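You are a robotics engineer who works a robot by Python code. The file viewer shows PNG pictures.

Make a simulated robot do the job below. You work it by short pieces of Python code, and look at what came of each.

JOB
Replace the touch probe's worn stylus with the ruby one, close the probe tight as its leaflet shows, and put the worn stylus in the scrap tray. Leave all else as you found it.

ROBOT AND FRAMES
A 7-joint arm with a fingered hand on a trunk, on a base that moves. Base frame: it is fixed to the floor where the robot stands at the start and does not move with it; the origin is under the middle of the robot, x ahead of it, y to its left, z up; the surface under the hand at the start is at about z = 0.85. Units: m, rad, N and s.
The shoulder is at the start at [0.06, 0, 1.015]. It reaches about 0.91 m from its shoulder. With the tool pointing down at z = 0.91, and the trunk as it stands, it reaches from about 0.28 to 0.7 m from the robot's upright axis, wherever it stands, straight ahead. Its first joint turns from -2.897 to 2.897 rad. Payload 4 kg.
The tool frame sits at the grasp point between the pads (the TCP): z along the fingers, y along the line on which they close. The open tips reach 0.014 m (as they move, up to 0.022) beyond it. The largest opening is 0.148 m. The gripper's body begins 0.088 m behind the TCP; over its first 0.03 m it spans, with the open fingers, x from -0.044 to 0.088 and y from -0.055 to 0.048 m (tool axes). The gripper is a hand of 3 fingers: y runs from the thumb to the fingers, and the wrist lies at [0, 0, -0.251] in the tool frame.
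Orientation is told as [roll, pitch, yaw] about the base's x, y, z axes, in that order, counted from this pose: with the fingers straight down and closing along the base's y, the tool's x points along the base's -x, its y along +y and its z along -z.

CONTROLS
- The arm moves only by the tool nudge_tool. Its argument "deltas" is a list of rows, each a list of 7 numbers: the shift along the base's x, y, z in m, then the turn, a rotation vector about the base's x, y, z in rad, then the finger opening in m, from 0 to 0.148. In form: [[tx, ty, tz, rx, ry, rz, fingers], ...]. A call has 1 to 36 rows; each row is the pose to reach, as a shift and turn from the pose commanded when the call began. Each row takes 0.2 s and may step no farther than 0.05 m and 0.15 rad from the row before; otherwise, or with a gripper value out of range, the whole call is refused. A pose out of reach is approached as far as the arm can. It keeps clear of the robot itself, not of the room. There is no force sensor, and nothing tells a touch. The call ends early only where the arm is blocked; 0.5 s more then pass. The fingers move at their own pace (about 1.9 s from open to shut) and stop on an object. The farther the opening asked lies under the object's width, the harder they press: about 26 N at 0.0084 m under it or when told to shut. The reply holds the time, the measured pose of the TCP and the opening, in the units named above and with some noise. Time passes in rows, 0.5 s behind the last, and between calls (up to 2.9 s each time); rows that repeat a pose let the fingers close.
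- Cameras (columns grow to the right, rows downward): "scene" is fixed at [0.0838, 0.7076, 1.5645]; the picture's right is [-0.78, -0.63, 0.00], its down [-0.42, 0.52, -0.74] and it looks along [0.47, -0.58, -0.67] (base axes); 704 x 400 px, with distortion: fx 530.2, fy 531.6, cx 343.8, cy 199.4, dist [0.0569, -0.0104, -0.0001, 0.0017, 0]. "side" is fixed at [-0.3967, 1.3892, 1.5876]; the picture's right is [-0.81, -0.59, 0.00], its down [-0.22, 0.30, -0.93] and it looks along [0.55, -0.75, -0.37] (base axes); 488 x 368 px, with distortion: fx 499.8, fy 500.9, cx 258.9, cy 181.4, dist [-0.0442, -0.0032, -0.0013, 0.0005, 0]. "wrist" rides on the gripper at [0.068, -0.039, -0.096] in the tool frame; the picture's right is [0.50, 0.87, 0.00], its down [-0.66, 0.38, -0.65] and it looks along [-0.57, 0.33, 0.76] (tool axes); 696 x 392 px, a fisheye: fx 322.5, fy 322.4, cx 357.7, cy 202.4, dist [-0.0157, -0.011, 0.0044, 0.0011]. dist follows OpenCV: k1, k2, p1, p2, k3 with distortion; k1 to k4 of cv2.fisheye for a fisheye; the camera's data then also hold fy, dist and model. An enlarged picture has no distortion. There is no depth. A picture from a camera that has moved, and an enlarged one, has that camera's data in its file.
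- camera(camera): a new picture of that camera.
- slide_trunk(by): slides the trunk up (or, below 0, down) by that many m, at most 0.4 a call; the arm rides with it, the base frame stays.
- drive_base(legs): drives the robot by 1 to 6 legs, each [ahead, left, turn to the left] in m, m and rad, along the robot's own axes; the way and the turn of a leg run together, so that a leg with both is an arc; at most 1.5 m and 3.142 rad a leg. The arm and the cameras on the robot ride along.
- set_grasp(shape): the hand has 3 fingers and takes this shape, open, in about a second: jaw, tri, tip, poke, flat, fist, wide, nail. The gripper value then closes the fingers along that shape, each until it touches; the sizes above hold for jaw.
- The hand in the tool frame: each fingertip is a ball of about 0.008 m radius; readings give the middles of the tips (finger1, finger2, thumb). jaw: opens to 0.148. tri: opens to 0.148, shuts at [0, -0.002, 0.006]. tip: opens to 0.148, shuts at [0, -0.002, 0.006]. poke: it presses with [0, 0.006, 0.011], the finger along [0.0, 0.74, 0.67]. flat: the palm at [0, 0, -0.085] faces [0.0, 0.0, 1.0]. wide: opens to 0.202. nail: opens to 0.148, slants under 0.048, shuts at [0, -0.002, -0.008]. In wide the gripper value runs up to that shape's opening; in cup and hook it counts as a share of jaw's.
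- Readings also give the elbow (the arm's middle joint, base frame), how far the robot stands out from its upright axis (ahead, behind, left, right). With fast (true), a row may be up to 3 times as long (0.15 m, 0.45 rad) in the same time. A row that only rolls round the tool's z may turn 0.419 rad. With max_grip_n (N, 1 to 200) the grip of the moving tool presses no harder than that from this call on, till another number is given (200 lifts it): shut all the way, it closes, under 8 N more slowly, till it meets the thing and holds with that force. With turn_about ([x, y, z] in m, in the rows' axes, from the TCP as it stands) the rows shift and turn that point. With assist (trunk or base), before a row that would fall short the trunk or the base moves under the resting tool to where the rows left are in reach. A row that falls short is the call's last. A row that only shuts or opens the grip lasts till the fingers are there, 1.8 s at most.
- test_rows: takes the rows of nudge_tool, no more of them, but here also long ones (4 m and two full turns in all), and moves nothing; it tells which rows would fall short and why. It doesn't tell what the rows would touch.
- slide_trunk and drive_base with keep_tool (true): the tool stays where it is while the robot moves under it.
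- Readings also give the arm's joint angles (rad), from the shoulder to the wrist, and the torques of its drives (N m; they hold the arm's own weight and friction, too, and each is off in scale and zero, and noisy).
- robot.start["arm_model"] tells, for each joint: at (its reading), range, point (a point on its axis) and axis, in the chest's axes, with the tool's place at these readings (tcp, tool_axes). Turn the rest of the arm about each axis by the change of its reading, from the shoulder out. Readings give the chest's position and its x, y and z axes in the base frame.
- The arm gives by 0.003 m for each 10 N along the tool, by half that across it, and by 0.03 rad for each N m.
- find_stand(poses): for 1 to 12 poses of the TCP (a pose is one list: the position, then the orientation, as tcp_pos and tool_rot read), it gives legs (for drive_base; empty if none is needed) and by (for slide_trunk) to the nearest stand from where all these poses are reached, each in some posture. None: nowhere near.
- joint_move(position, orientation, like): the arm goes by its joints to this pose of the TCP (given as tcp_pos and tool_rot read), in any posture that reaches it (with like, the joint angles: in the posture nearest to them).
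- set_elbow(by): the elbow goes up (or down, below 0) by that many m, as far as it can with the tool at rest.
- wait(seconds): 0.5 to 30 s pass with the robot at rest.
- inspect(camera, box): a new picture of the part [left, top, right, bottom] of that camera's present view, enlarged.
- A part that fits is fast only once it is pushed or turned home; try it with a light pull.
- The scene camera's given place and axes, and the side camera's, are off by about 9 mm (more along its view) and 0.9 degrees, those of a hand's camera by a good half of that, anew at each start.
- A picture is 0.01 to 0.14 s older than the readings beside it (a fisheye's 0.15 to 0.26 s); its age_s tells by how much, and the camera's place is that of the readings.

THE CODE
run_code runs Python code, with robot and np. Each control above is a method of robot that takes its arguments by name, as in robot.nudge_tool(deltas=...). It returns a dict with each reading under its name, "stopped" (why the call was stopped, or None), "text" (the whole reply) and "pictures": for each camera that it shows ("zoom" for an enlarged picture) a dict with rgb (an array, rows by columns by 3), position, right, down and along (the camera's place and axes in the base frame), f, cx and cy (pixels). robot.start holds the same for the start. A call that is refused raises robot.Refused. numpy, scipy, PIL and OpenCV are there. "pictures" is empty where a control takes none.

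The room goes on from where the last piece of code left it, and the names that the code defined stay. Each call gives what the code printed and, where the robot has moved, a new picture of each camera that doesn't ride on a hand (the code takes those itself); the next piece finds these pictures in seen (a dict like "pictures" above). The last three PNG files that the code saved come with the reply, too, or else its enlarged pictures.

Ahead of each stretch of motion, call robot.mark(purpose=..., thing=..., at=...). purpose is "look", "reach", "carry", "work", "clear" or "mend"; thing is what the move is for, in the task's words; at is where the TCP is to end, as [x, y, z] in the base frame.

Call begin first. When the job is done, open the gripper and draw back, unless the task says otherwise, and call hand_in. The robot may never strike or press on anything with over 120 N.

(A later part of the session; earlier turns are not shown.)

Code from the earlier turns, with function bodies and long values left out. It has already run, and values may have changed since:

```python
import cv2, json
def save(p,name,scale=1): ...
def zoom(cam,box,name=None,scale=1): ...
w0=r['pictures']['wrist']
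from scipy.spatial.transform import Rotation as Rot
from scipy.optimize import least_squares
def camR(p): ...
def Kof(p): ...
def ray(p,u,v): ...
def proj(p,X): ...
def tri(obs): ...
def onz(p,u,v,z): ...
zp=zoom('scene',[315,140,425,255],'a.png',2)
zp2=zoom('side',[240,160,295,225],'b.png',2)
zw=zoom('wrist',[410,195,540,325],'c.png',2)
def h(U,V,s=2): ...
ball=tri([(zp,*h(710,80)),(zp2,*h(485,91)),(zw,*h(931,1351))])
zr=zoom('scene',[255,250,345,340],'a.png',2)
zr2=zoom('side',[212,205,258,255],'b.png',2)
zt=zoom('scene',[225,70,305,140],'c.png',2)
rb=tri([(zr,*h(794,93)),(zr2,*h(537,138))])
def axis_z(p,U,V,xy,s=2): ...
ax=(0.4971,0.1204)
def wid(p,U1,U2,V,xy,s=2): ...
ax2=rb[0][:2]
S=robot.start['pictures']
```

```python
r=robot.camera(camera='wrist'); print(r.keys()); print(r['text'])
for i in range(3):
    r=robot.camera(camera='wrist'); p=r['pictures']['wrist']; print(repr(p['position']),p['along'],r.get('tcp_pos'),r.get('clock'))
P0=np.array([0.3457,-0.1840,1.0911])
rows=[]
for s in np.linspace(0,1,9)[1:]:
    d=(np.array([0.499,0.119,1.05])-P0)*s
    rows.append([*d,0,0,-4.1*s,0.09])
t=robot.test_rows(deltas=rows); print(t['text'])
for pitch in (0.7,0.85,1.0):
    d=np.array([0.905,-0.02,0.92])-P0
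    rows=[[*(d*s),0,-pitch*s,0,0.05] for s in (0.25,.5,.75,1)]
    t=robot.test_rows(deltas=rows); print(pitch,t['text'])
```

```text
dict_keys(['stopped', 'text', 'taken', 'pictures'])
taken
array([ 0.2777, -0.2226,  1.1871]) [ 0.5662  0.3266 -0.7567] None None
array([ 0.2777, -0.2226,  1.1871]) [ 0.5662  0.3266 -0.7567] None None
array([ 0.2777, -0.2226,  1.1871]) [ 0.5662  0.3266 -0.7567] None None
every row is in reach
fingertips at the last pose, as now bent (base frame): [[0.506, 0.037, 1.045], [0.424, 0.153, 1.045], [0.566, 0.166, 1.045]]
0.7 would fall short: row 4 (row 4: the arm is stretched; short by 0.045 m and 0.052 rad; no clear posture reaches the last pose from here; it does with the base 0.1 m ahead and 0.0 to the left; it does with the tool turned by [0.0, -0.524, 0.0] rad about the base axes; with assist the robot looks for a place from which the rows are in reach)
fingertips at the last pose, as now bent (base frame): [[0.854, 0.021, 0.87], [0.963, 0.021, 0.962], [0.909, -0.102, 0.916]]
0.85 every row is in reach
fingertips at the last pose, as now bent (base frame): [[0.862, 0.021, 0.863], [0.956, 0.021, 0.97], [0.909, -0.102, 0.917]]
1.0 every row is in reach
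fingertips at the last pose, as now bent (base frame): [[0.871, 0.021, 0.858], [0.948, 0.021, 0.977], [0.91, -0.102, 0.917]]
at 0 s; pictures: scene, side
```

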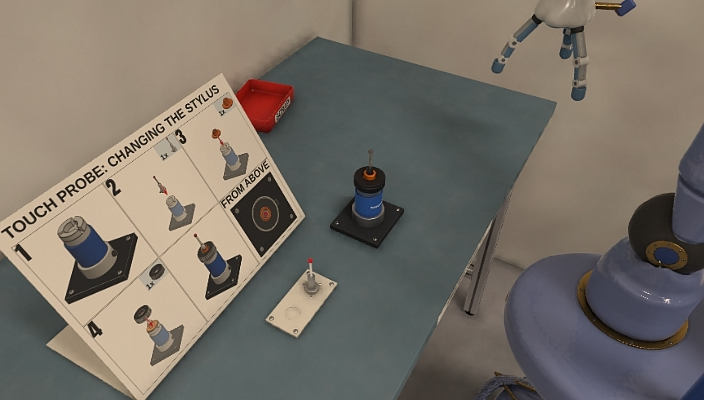

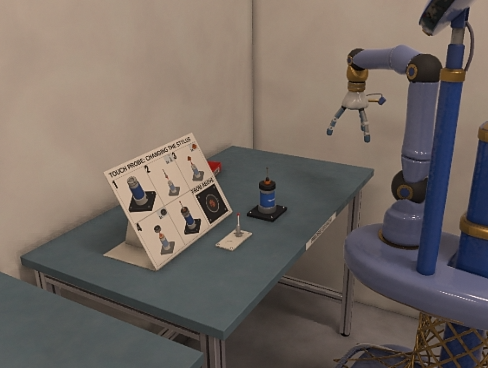

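```python
zh0=zoom('scene',[480,0,640,110],'h0.png',2)
R0=np.diag([-1.,1,-1])
def Ryaw(y): return Rot.from_rotvec([0,0,y]).as_matrix()
# nominal camera mount from the start reading
Rt0=Rot.from_rotvec([0.0002,0,0]).as_matrix()@R0
Mrot=Rt0.T@camR(w0); Mpos=np.array([0.068,-0.039,-0.096])
def toolpose(p):
    Rt=camR(p)@np.linalg.inv(Mrot); Rt=Rot.from_matrix(Rt).as_matrix()
    return p['position']-Rt@Mpos, Rt
cmd=dict(p=toolpose(w0)[0].copy(),R=np.eye(3),yaw=0.0,g=0.148)
print(cmd)
LOG=[]
def show(r):
    print({k:r.get(k) for k in ('stopped','clock','tcp_pos','tool_rot','opening','fingertips','joint angles','joint torques')}); 
    if r.get('stopped') or 'short' in r['text']: print(r['text'])
def prof(n,e=2):
    v=np.ones(n)
    for i in range(min(e,n//2)): v[i]=v[-1-i]=(i+1)/(e+1)
    return np.cumsum(v)/v.sum()
def send(poses,**kw):
    # poses: list of (pos, yaw, grip) absolute, tool down
    rows=[[*(np.array(p)-cmd['p']),0,0,y-cmd['yaw'],g] for p,y,g in poses]
    rows=[[float(x) for x in r] for r in rows]
    r=robot.nudge_tool(deltas=rows,**kw)
    cmd['p']=np.array(poses[-1][0],float);cmd['yaw']=poses[-1][1];cmd['g']=poses[-1][2]
    LOG.append((dict(cmd),r)); show(r); return r
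def seg(a,b,n,e=2):
    return [(np.array(a[0])+(np.array(b[0])-np.array(a[0]))*s,a[1]+(b[1]-a[1])*s,a[2]+(b[2]-a[2])*s) for s in prof(n,e)]
def cur(): return (cmd['p'].copy(),cmd['yaw'],cmd['g'])
def wrist(name=None,scale=1.5):
    p=robot.camera(camera='wrist')['pictures']['wrist']
    if name: save(p,name,scale)
    P,Rt=toolpose(p); print('tool from cam',P,Rot.from_matrix(Rt@R0.T).as_euler('xyz'),'cmd',cmd['p'],cmd['yaw'])
    return p
robot.mark(purpose='reach',thing="probe's knurled cap",at=[0.499,0.119,0.97])
r=send(seg(cur(),([0.496,0.113,1.085],-2.2,0.12),17))
w1=wrist('a.png')
```

```text
{'p': array([ 0.3457, -0.1836,  1.0911]), 'R': array([[1., 0., 0.],
       [0., 1., 0.],
       [0., 0., 1.]]), 'yaw': 0.0, 'g': 0.148}
{'stopped': None, 'clock': 3.8, 'tcp_pos': [0.4957, 0.1121, 1.0847], 'tool_rot': [0.001, -0.004, -2.198], 'opening': 0.1194, 'fingertips': [[0.0587, 0.034, 0.0056], [-0.0591, 0.0337, 0.0058], [-0.0003, -0.068, 0.006]], 'joint angles': [-0.412, 0.276, -0.208, 1.393, 0.054, 1.482, 0.834], 'joint torques': [0.24, -17.39, -0.95, -6.23, 0.16, -0.1, -0.04]}
tool from cam [0.4965 0.1117 1.0848] [-0.0006 -0.0043 -2.1952] cmd [0.496 0.113 1.085] -2.2
at 4 s; pictures: scene, side, h0.png, a.png
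```

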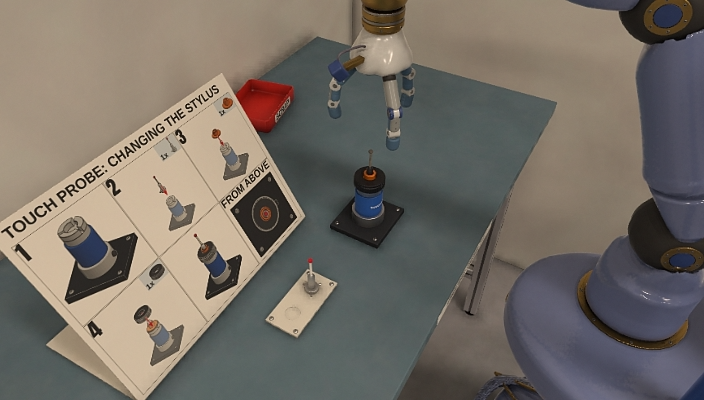

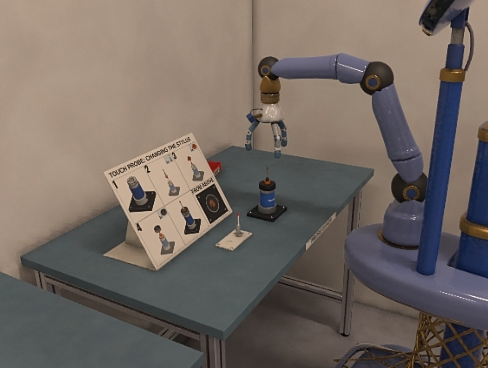

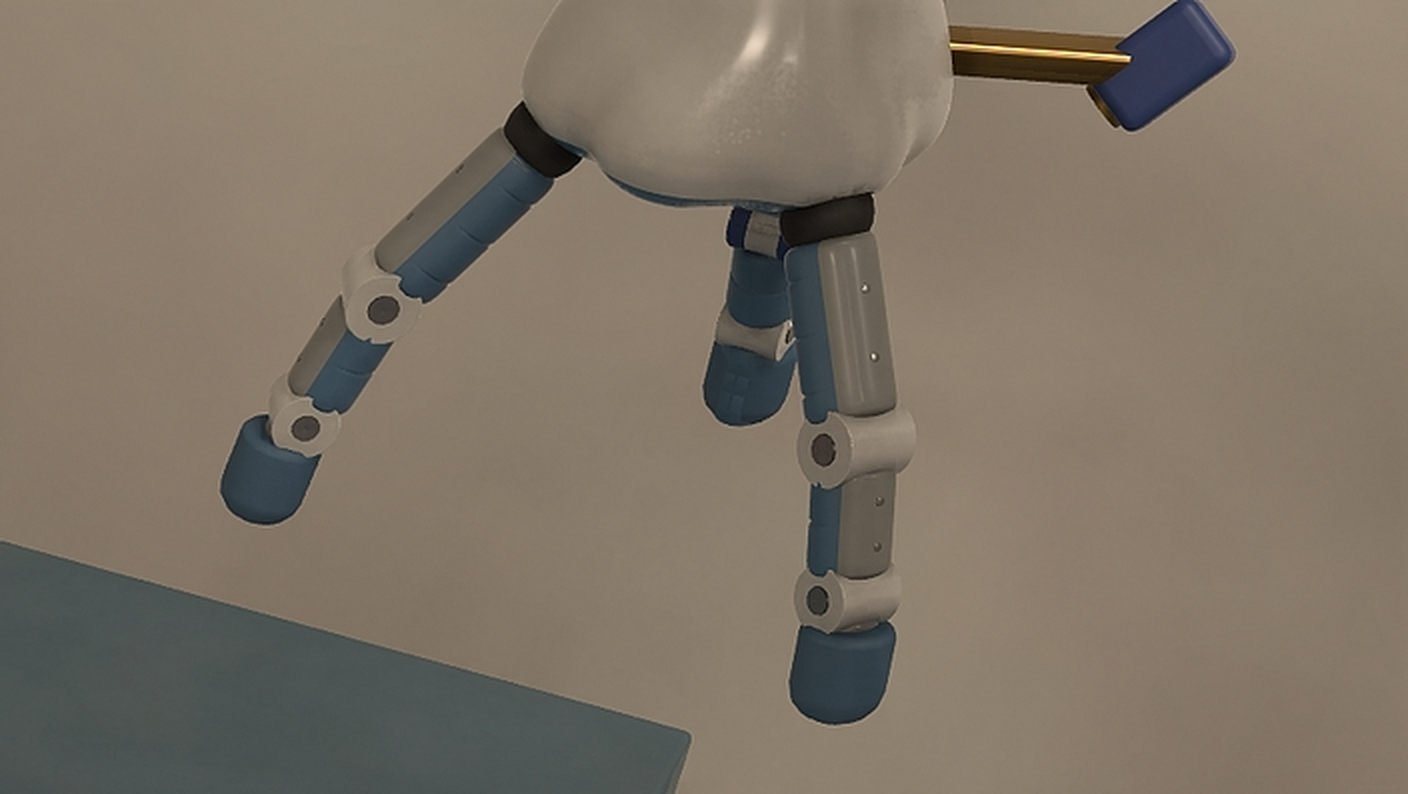

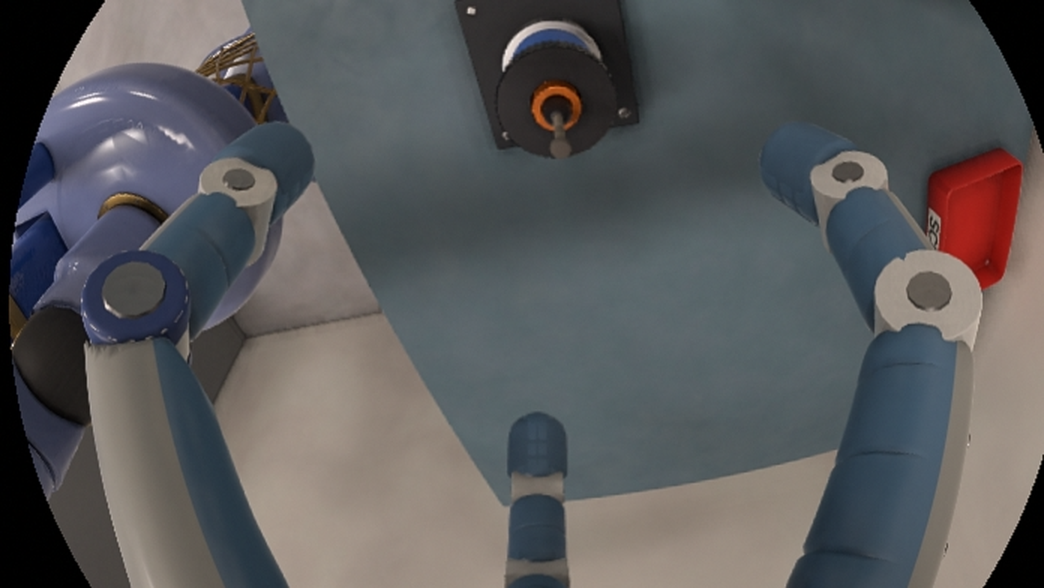

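```python
w1=wrist()
zw1=zoom('wrist',[300,0,440,125],'a.png',2)
zh1=zoom('scene',[310,40,430,200],'b.png',2)
print({k:v for k,v in zw1.items() if k!='rgb'})
```

```text
tool from cam [0.4965 0.1117 1.0848] [-0.0006 -0.0043 -2.1952] cmd [0.496 0.113 1.085] -2.2
{'position': array([0.5049, 0.19  , 1.1805]), 'right': array([ 0.9948, -0.1014, -0.0027]), 'down': array([-0.0748, -0.7508,  0.6562]), 'along': array([-0.0685, -0.6526, -0.7546]), 'f': 1341.8, 'cx': 284.0, 'cy': 1019.0, 'age_s': 0.221}
at 4 s; pictures: a.png, b.png
```

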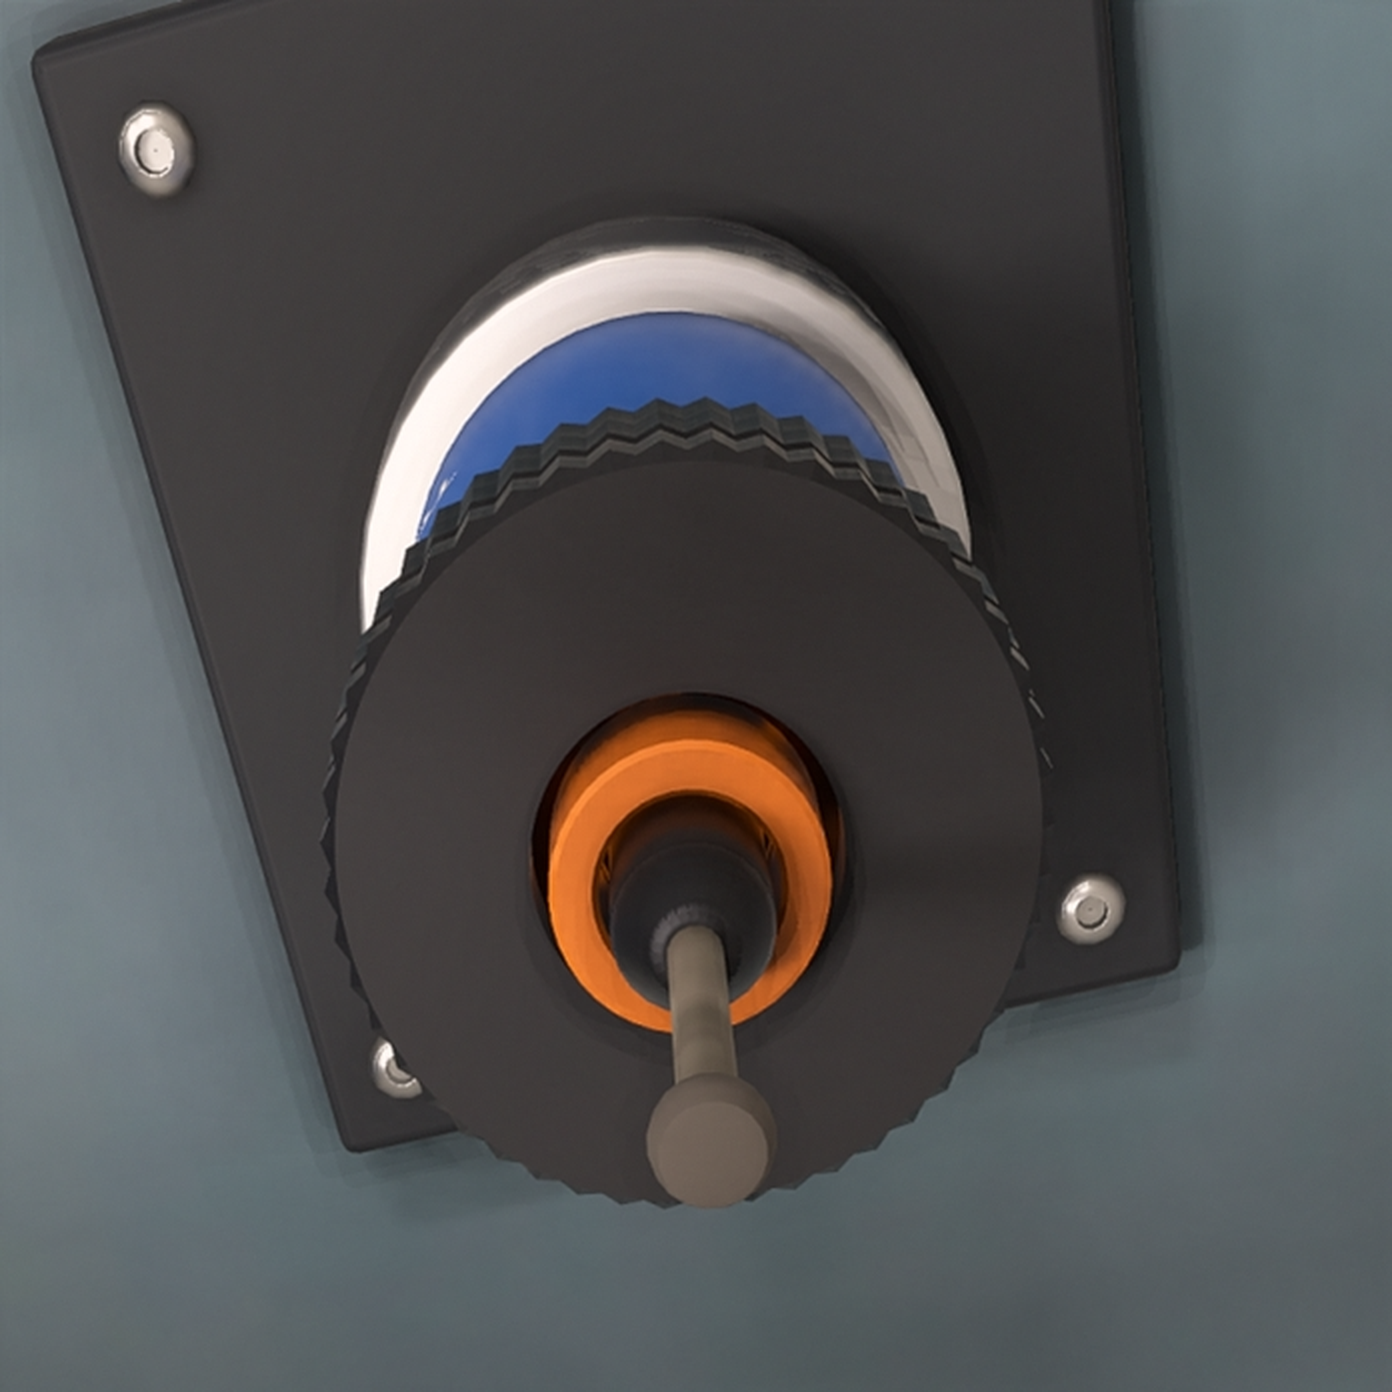

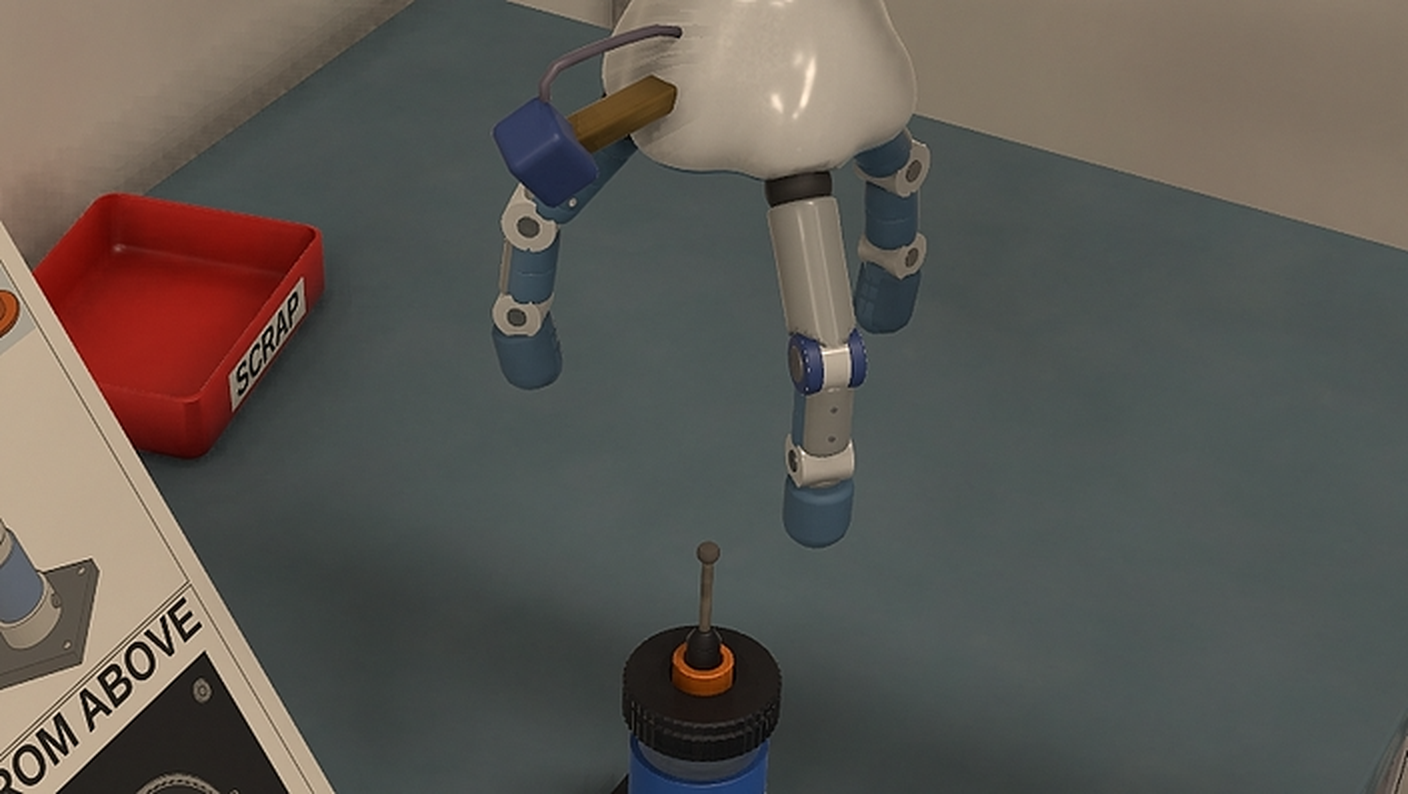

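```python
print(tri([(zw,*h(931,1351)),(zw1,*h(712,1138))]))
print('B',tri([(zw,*h(963,416)),(zw1,*h(156,149))]))
print('D',tri([(zw,*h(259,569)),(zw1,*h(1091,909))]))
r=send(seg(cur(),([0.5005,0.1185,1.015],-4.2,0.085),16))
w2=wrist('a.png')
```

```text
(array([0.5051, 0.1238, 1.0194]), [0.0016532424282087587, 0.0016532424282088864])
B (array([0.4587, 0.1631, 0.8648]), [0.0026509791925542667, 0.002650979192554298])
D (array([0.5511, 0.0825, 0.8665]), [0.0017310344753341982, 0.0017310344753342002])
{'stopped': None, 'clock': 7.5, 'tcp_pos': [0.499, 0.1175, 1.0147], 'tool_rot': [0.0, 0.0, 2.082], 'opening': 0.0847, 'fingertips': [[0.042, 0.0251, 0.0063], [-0.0429, 0.0252, 0.0062], [0.0007, -0.0507, 0.0065]], 'joint angles': [-0.656, 0.339, -0.51, 1.559, 0.169, 1.292, 2.752], 'joint torques': [-0.28, -16.0, -2.02, -6.5, 0.04, -0.07, 0.03]}
tool from cam [0.5002 0.1165 1.0164] [0.0017 0.0002 2.0844] cmd [0.5005 0.1185 1.015 ] -4.2
at 7 s; pictures: scene, side, a.png
```

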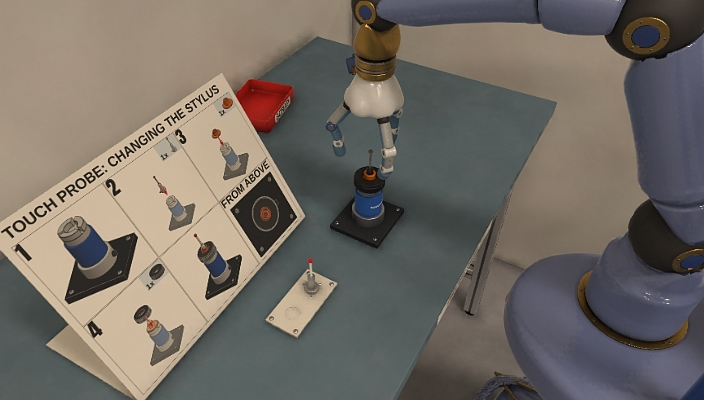

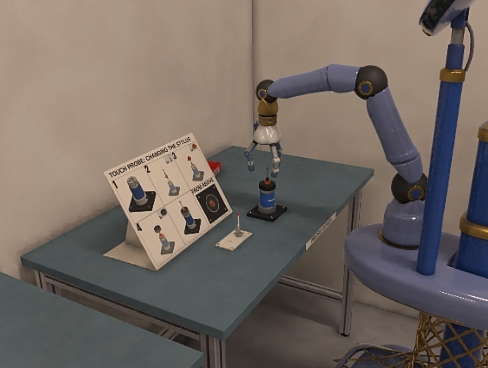

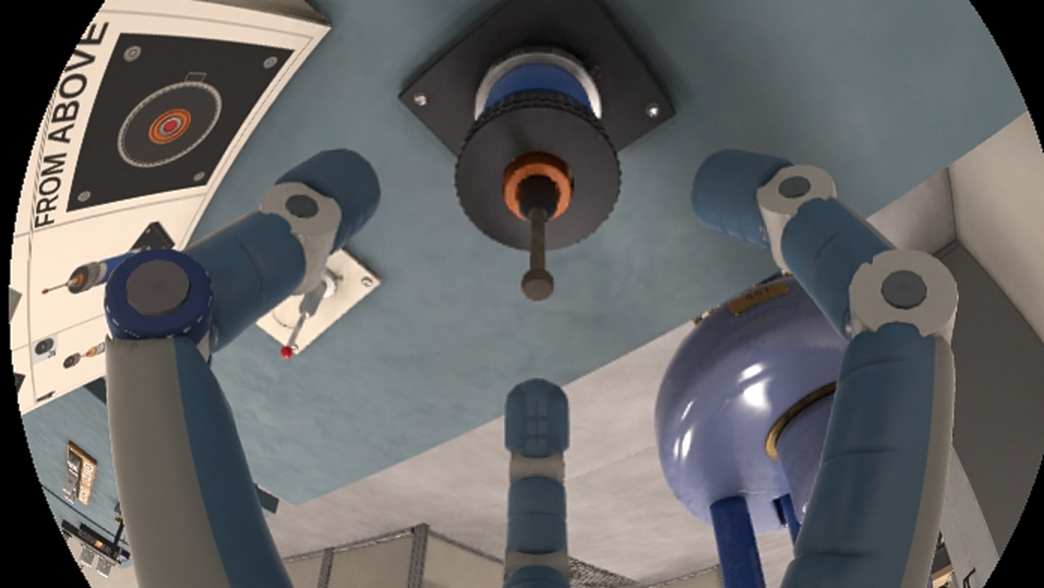

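```python
w2=wrist()
zw2=zoom('wrist',[255,10,465,215],'a.png',2)
zw2r=zoom('wrist',[165,155,265,250],'b.png',1.5)
zh2=zoom('scene',[310,100,430,200],'c.png',2)
```

```text
tool from cam [0.5002 0.1165 1.0164] [0.0017 0.0002 2.0844] cmd [0.5005 0.1185 1.015 ] -4.2
at 7 s; pictures: a.png, b.png, c.png
```

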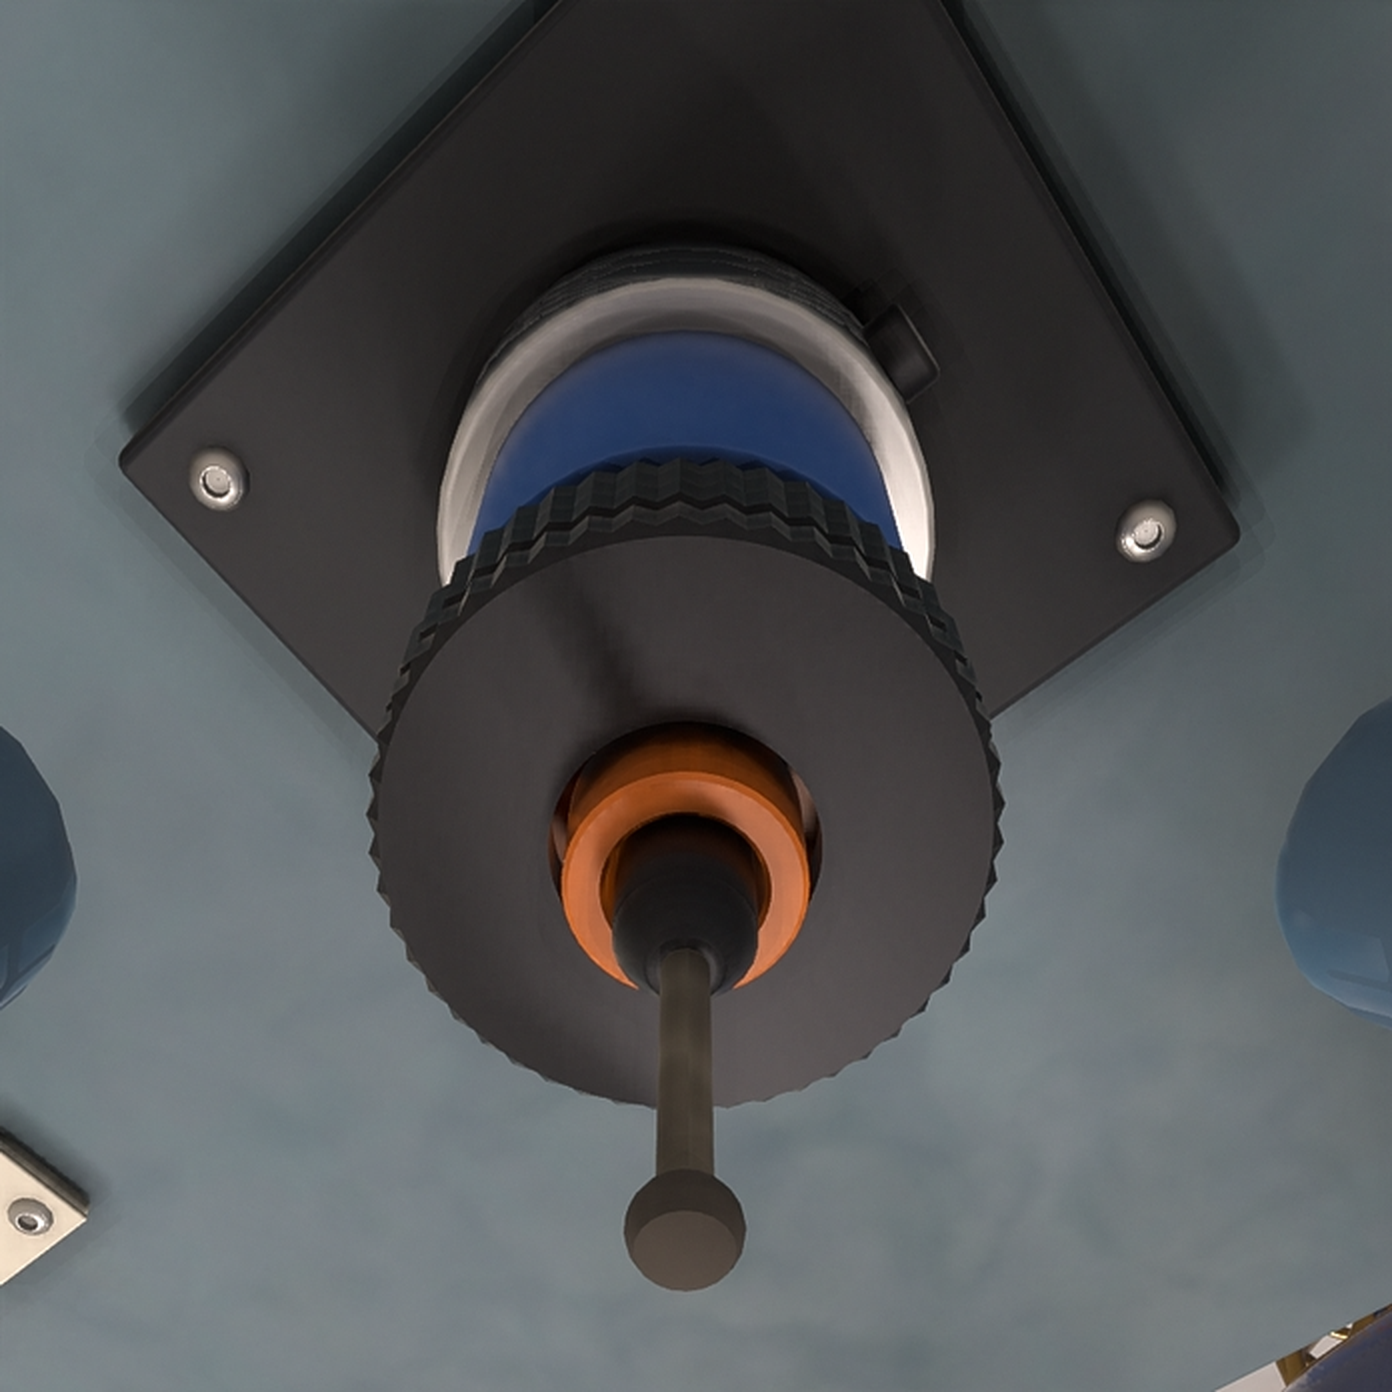

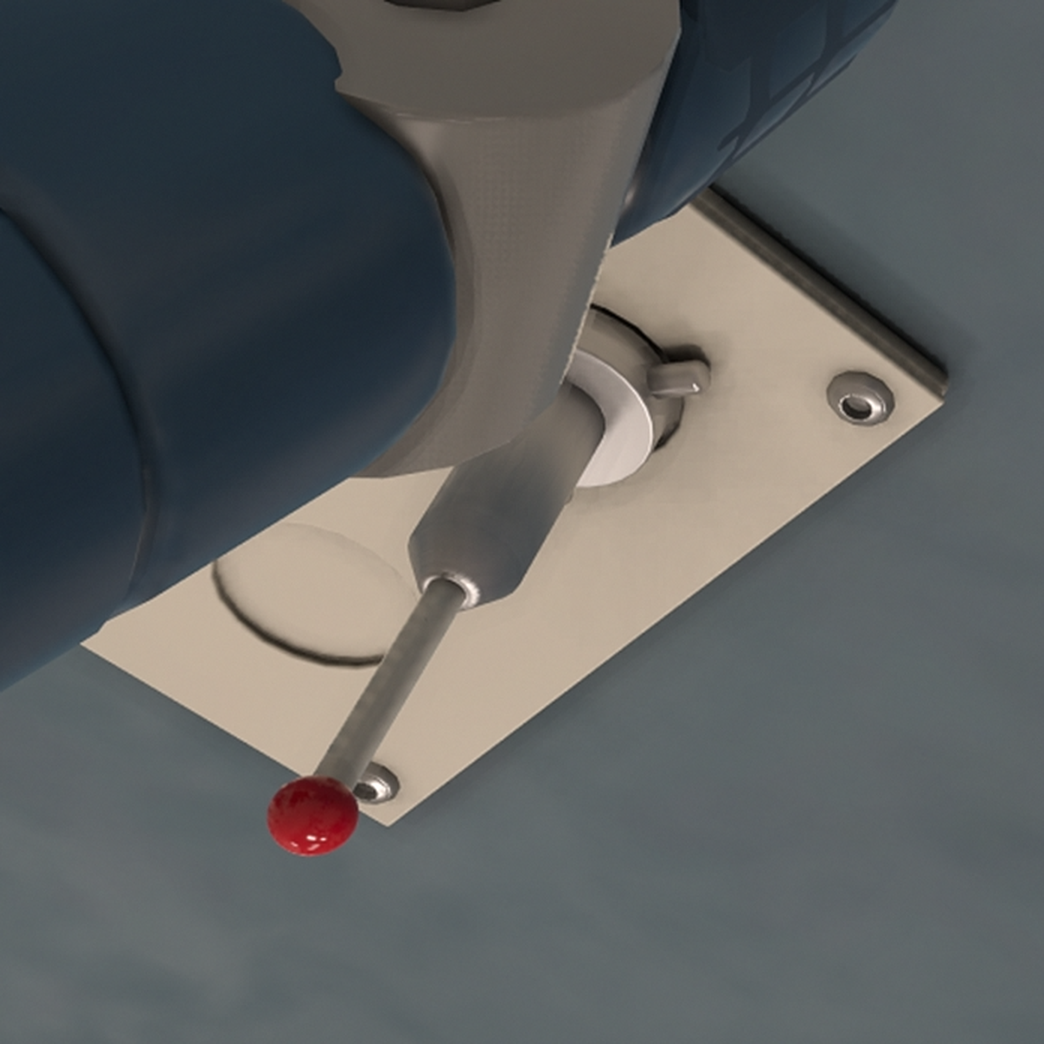

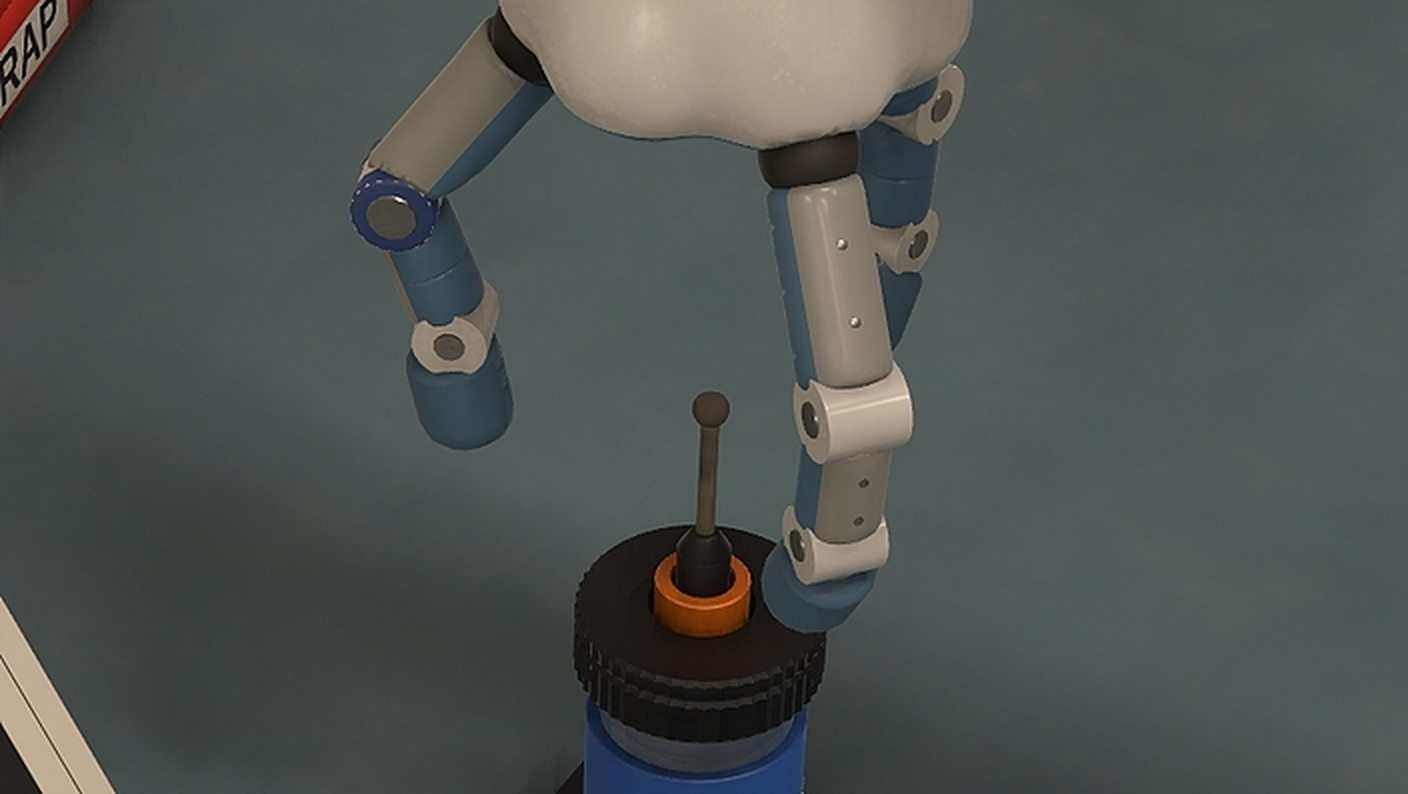

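```python
OBS=[] # (camkind, viewid, pic, u, v, landmark, sigma_px)
def add(kind,vid,p,d,s=2,sig=1.0):
    for k,q in d.items(): OBS.append((kind,vid,p,*h(*q,s),k,sig))
add('w',0,zw,dict(ball=(931,1352),B=(963,415),C=(519,273),D=(259,568),s1=(1228,751)))
add('w',1,zw1,dict(ball=(712,1139),B=(156,149),D=(1091,909),C=(401,1064)))
add('w',2,zw2,dict(ball=(685,1230),A=(218,480),C=(1146,531),s1=(29,1217)))
add('w',2,zw2r,dict(ruby=(313,816),s1=(860,399),s2=(372,783)),1.5,1.5)
add('sc',0,zp,dict(ball=(710,80),A=(477,571),B=(740,683),C=(894,478)),2,0.7)
add('sc',0,zr,dict(ruby=(794,93),s1=(983,299),s2=(664,714),s3=(450,600)),2,0.7)
add('si',0,zp2,dict(ball=(485,91),A=(290,599),B=(535,655),C=(671,540),ruby=(151,622)),2,0.7)
add('si',0,zr2,dict(ruby=(537,138),s1=(697,417),s2=(435,638),s3=(238,585),A=(718,108)),2,0.7)
# fingertips as seen by the scene camera
TIPS=[]
def addtip(vid,pw,pic,q,tip):
    TIPS.append((vid,pw,pic,*h(*q),np.array(tip)))
def tipv(i,op):
    r_=op/2+0.008; a=[np.pi/6,5*np.pi/6,-np.pi/2][i]; return [r_*np.cos(a),r_*np.sin(a),0.006]
addtip(0,w0,zh0,(263,484),tipv(1,.148));addtip(0,w0,zh0,(838,680),tipv(0,.148));addtip(0,w0,zh0,(745,387),tipv(2,.148))
addtip(1,w1,zh1,(530,361),tipv(0,.12));addtip(1,w1,zh1,(817,519),tipv(2,.12));addtip(1,w1,zh1,(884,308),tipv(1,.12))
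addtip(2,w2,zh2,(467,408),tipv(2,.085));addtip(2,w2,zh2,(808,590),tipv(1,.085))
LM=dict(ball=[.5,.118,1.02],A=[.53,.17,.868],B=[.455,.16,.868],C=[.467,.07,.868],D=[.545,.08,.868],ruby=[.47,.31,.934],s1=[.452,.282,.863],s2=[.437,.387,.863],s3=[.482,.393,.863])
def corr(p,c,vn=None):
    q=dict(p); Rc=camR(p); pos=p['position']+Rc@c[:3]; Rc=Rc@Rot.from_rotvec(c[3:]).as_matrix()
    if vn is not None:
        P,_=toolpose(p); dR=Rot.from_rotvec(vn[3:]).as_matrix(); pos=P+vn[:3]+dR@(pos-P); Rc=dR@Rc
    q.update(position=pos,right=Rc[:,0],down=Rc[:,1],along=Rc[:,2]); return q
def BA(verbose=True):
    global CAL,LM,VN
    names=list(LM); nv=max(o[1] for o in OBS if o[0]=='w')+1
    def unpack(x):
        return dict(w=x[:6],sc=x[6:12],si=x[12:18]),x[18:18+6*nv].reshape(nv,6),dict(zip(names,x[18+6*nv:].reshape(-1,3)))
    def res(x,det=False):
        C,V,L=unpack(x); out=[]
        for kind,vid,p,u,v,k,sig in OBS:
            q=corr(p,C[kind],V[vid] if kind=='w' else None); e=proj(q,L[k])[0]-[u,v]; out+=list(e/sig)
            if det: print(kind,vid,k,e.round(1))
        for vid,pw,p,u,v,tip in TIPS:
            P,Rt=toolpose(pw); X=P+V[vid][:3]+Rt@tip; e=proj(corr(p,C['sc']),X)[0]-[u,v]; out+=list(e/2.5)
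            if det: print('tip',vid,e.round(1))
        out+=list(C['w'][:3]/0.004)+list(C['w'][3:]/0.007)
        for k in ('sc','si'): out+=list(C[k][:3]/0.008)+list(C[k][3:]/0.012)
        out+=list((V[:,:3]/0.0006).ravel())+list((V[:,3:]/0.0015).ravel())
        zz=np.array([L[k][2] for k in 'ABCD']); out+=list((zz-zz.mean())/0.0002)
        zz=np.array([L[k][2] for k in ('s1','s2','s3')]); out+=list((zz-zz.mean())/0.0002)
        out+=list((np.mean([L[k] for k in 'ABCD'],0)-L['ball'])[:2]/0.0005)
        return np.array(out)
    x0=np.concatenate([np.zeros(18+6*nv),np.array([LM[k] for k in names]).ravel()])
    s=least_squares(res,x0,x_scale=0.001); 
    CAL,VN,LM=unpack(s.x)
    cov=np.linalg.inv(s.jac.T@s.jac); sd=unpack(np.sqrt(np.diag(cov)))
    if verbose: res(s.x,True)
    print('cost',s.cost,CAL,VN,sep='\n')
    for k in names: print(k,LM[k],sd[2][k])
BA()
print(np.mean([LM[k] for k in 'ABCD'],0))
```

```text
w 0 ball [-8.1  4.3]
w 0 B [-10.8  15.3]
w 0 C [-5.6  6.2]
w 0 D [-4.5  5. ]
w 0 s1 [ 30.  -30.4]
w 1 ball [ 0.4 -4. ]
w 1 B [-0.9  0.6]
w 1 D [-3.9 -1.3]
w 1 C [4.  4.5]
w 2 ball [4.5 2.6]
w 2 A [5.9 0.6]
w 2 C [-3.6 10. ]
w 2 s1 [-2.  -6.7]
w 2 ruby [0.8 0.2]
w 2 s1 [ -4.8 -13.1]
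w 2 s2 [-6.7 -1.7]
sc 0 ball [1.  0.8]
sc 0 A [-4.3  0.4]
sc 0 B [4.6 8.5]
sc 0 C [1.8 0.8]
sc 0 ruby [ 0.4 -0. ]
sc 0 s1 [-4.2 -7.7]
sc 0 s2 [1.8 0.2]
sc 0 s3 [-1.3 -0.2]
si 0 ball [-1.2  0.4]
si 0 A [-0.2  0.8]
si 0 B [4.  4.6]
si 0 C [ 1.9 -0.3]
si 0 ruby [-0.2  0.1]
si 0 ruby [-0.9 -0.2]
si 0 s1 [-3.9 -5.6]
si 0 s2 [1.1 0.5]
si 0 s3 [1.5 0.3]
si 0 A [-1.1  0.8]
tip 0 [ -0.8 -10.4]
tip 0 [ -0.5 -11.9]
tip 0 [ -8. -17.]
tip 1 [-2.5 11.2]
tip 1 [-1.3 10.6]
tip 1 [-7.1  6.5]
tip 2 [10.8 10.4]
tip 2 [14.   3.6]
cost
2308.5725660814705
{'w': array([-0.0078,  0.0104,  0.0013,  0.0188,  0.0099, -0.012 ]), 'sc': array([-0.0267, -0.0285,  0.0291, -0.0274,  0.0298,  0.0214]), 'si': array([-0.0195, -0.0525,  0.0245, -0.0309,  0.01  ,  0.0202])}
[[ 0.0011 -0.0014  0.0017  0.0037  0.0007  0.0273]
 [ 0.      0.0029 -0.0013 -0.0052  0.0031  0.0033]
 [-0.0017 -0.0012 -0.0006 -0.0032 -0.0072 -0.0298]]
ball [0.4991 0.1215 1.0235] [0.0005 0.0005 0.0008]
A [0.5368 0.1682 0.8716] [0.0006 0.0006 0.001 ]
B [0.4528 0.1611 0.8718] [0.0005 0.0005 0.0009]
C [0.4663 0.0703 0.8702] [0.0004 0.0004 0.0009]
D [0.5444 0.0832 0.871 ] [0.0005 0.0005 0.0009]
ruby [0.4804 0.3053 0.9389] [0.0008 0.0008 0.0009]
s1 [0.4643 0.2771 0.8688] [0.0007 0.0008 0.001 ]
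s2 [0.4501 0.3805 0.8688] [0.0009 0.001  0.001 ]
s3 [0.4955 0.386  0.8688] [0.001 0.001 0.001]
[0.5001 0.1207 0.8711]
at 7 s; pictures: none, as the robot has not moved
```

```python
OBS=[o if not(o[0]=='w' and o[1]==0 and o[5]=='s1') else (*o[:5],'s4',o[6]) for o in OBS]
add('sc',0,zr,dict(s4=(779,202)),2,1.0); add('si',0,zr2,dict(s4=(509,370)),2,1.5)
LM['s4']=np.array([.497,.288,.864])
BA()
print(np.mean([LM[k] for k in 'ABCD'],0))
```

```text
w 0 ball [ 0.4 -0.4]
w 0 B [-1.1  1. ]
w 0 C [ 1.8 -0.4]
w 0 D [-0.2 -1.2]
w 0 s4 [-0.5  0.9]
w 1 ball [-0.5  0.2]
w 1 B [-1.7  0.6]
w 1 D [ 0.3 -0.3]
w 1 C [ 2. -0.]
w 2 ball [ 0.3 -0.2]
w 2 A [-0.5 -0.2]
w 2 C [0.2 0.4]
w 2 s1 [ 0.3 -0. ]
w 2 ruby [0.7 0.1]
w 2 s1 [-0.2  0. ]
w 2 s2 [-1.5 -0.4]
sc 0 ball [-1.2 -0.3]
sc 0 A [-0.1 -0. ]
sc 0 B [-0.7 -0.3]
sc 0 C [ 0.9 -0.3]
sc 0 ruby [-0.4  0. ]
sc 0 s1 [ 0.1 -0. ]
sc 0 s2 [0.4 0.1]
sc 0 s3 [-0.1  0.1]
si 0 ball [-0.1 -0.2]
si 0 A [0.7 0.2]
si 0 B [-0.9  0.3]
si 0 C [ 0. -0.]
si 0 ruby [0.3 0.1]
si 0 ruby [-0.2 -0.2]
si 0 s1 [-0.1  0.1]
si 0 s2 [0.3 0.1]
si 0 s3 [ 0.1 -0.2]
si 0 A [-0.   0.1]
sc 0 s4 [0.6 0.8]
si 0 s4 [-0.  -0.1]
tip 0 [4.1 3.2]
tip 0 [-2.4  2.1]
tip 0 [-0.3  2.1]
tip 1 [4.9 1.2]
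tip 1 [-1.5 -1.5]
tip 1 [-1.7  1. ]
tip 2 [6.7 0.5]
tip 2 [ 1.4 -7.1]
cost
43.10109965753343
{'w': array([-0.0018,  0.0007,  0.0085,  0.0042, -0.0003, -0.0045]), 'sc': array([-0.001 , -0.0067,  0.0103, -0.0095,  0.0007, -0.    ]), 'si': array([ 0.0054, -0.0053,  0.0122, -0.0062, -0.0061, -0.0002])}
[[-0.0001  0.0003  0.0004  0.0005  0.0009 -0.0007]
 [-0.0009 -0.0008  0.0005 -0.0006  0.0002  0.0024]
 [ 0.001   0.0007 -0.0009  0.0006 -0.0007 -0.0015]]
ball [0.5028 0.1176 1.0155] [0.0005 0.0005 0.0008]
A [0.5358 0.1679 0.8643] [0.0006 0.0006 0.001 ]
B [0.4572 0.1566 0.8642] [0.0005 0.0005 0.001 ]
C [0.4693 0.0676 0.8642] [0.0004 0.0005 0.001 ]
D [0.5483 0.0778 0.8644] [0.0005 0.0006 0.001 ]
ruby [0.4757 0.307  0.9279] [0.0008 0.0009 0.001 ]
s1 [0.4565 0.2793 0.8579] [0.0007 0.0008 0.001 ]
s2 [0.4414 0.3838 0.8578] [0.001  0.001  0.0011]
s3 [0.4871 0.3904 0.8578] [0.001  0.001  0.0011]
s4 [0.5013 0.2863 0.8582] [0.0008 0.0008 0.0011]
[0.5026 0.1175 0.8643]
at 7 s; pictures: none, as the robot has not moved
```

```python
def cw(p,vid=None): return corr(p,CAL['w'],None if vid is None else VN[vid])
def cs(p): return corr(p,CAL['sc'])
def ci(p): return corr(p,CAL['si'])
def fitcircle(obs,x0,fix=None):
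    def f(x):
        out=[np.hypot(*(onz(p,u,v,x[2])[:2]-x[:2]))-x[3] for p,u,v in obs]
        if fix: out+=[(x[i]-v)*10 for i,v in fix.items()]
        return np.array(out)*1000
    s=least_squares(f,x0,x_scale=.001); return s.x,s.fun.round(2)
def pts(p,l,s=2): return [(p,*h(*q,s)) for q in l]
c1,c2=cw(zw1,1),cw(zw2,2)
print('cap top',fitcircle(pts(c2,[(378,825),(994,825),(686,535),(640,1103),(750,1101)])+pts(c1,[(335,845),(1043,815),(688,459)])+pts(cw(zw,0),[(820,892),(982,975),(720,1086),(598,1005)]),[.5027,.1175,.962,.027]))
print('cap hole',fitcircle(pts(c2,[(549,845),(823,845),(686,721)])+pts(c1,[(531,855),(845,845),(688,692)]),[.5027,.1175,.962,.012]))
print('sleeve top',fitcircle(pts(c2,[(562,882),(809,882),(686,771)])+pts(c1,[(549,890),(832,880),(690,739),(665,1030)]),[.5027,.1175,.969,.0105]))
print('sleeve bore',fitcircle(pts(c2,[(600,888),(771,888),(686,812)])+pts(c1,[(593,890),(789,885),(690,789)]),[.5027,.1175,.969,.007]))
AX=np.array([0.5027,0.1175])
for n,q in dict(ball=(471,499,91),rodbase=(478,492,196),shank_top=(465,506,215),sleeve_top=(448,522,243),captop=(389,581,265),capbot=(389,581,314),neck=(409,560,350),bluetop=(400,569,360)).items(): print(n,wid(ci(zp2),*q,AX))
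d=(AX-ci(zp2)['position'][:2]); d/=np.linalg.norm(d)
print('cap near edge top/bottom',[axis_z(ci(zp2),485,V,AX-d*0.028)[0] for V in (298,318,353)])
print('plate bottom corner',axis_z(ci(zp2),549,711,LM['B'][:2]+(LM['B'][:2]-AX)/0.06*0.0115)[0])
```

```text
cap top (array([0.5029, 0.1173, 0.9623, 0.0269]), array([ 0.02, -0.35, -0.52,  0.16,  0.22, -0.1 , -0.14, -0.02, -0.39,
        0.18, -0.29,  1.23]))
cap hole (array([0.5029, 0.1176, 0.9629, 0.0119]), array([ 0.02,  0.02,  0.  , -0.02, -0.02, -0.  ]))
sleeve top (array([0.5029, 0.1176, 0.9693, 0.0104]), array([-0.01, -0.04,  0.01,  0.03,  0.01, -0.01,  0.01]))
sleeve bore (array([0.5029, 0.1176, 0.9699, 0.0072]), array([-0.02, -0.01, -0.  ,  0.01,  0.02,  0.  ]))
ball (np.float64(0.008), np.float64(1.0154))
rodbase (np.float64(0.004), np.float64(0.9831))
shank_top (np.float64(0.0119), np.float64(0.9772))
sleeve_top (np.float64(0.0214), np.float64(0.9685))
captop (np.float64(0.0557), np.float64(0.9618))
capbot (np.float64(0.0559), np.float64(0.9464))
neck (np.float64(0.0441), np.float64(0.9349))
bluetop (np.float64(0.0494), np.float64(0.9318))
cap near edge top/bottom [array([0.4863, 0.1402, 0.9628]), array([0.4863, 0.1402, 0.9566]), array([0.4863, 0.1402, 0.9457])]
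plate bottom corner [0.4469 0.1631 0.8522]
at 7 s; pictures: none, as the robot has not moved
```

```python
AX=np.array([0.5029,0.1176]); OFF=np.array([-0.0003,-0.0013,0.0003])
def at(xy,z): return np.array([xy[0],xy[1],z])-OFF
robot.mark(purpose='reach',thing="probe's knurled cap",at=[0.503,0.118,0.962])
g=at(AX,0.9615)
ps=seg(cur(),(g,-4.25,0.070),5)+[(g,-4.25,0.044)]
r=send(ps)
w3=wrist('a.png'); z=zoom('scene',[320,130,420,230],'b.png',1.5); z=zoom('side',[240,150,295,215],'c.png',1.5)
```

```text
{'stopped': None, 'clock': 10.1, 'tcp_pos': [0.5029, 0.1168, 0.9606], 'tool_rot': [-0.001, -0.001, 2.037], 'opening': 0.0517, 'fingertips': [[0.0286, 0.018, 0.0048], [-0.0273, 0.0148, 0.0049], [-0.0002, -0.0311, 0.0045]], 'joint angles': [-0.649, 0.389, -0.503, 1.663, 0.204, 1.14, 2.77], 'joint torques': [-0.58, -18.94, -1.5, -7.68, 0.49, -0.43, -0.05]}
tool from cam [0.5036 0.1185 0.9603] [ 0.0003 -0.0018  2.0365] cmd [0.5032 0.1189 0.9612] -4.25
at 10 s; pictures: scene, side, a.png, b.png, c.png
```

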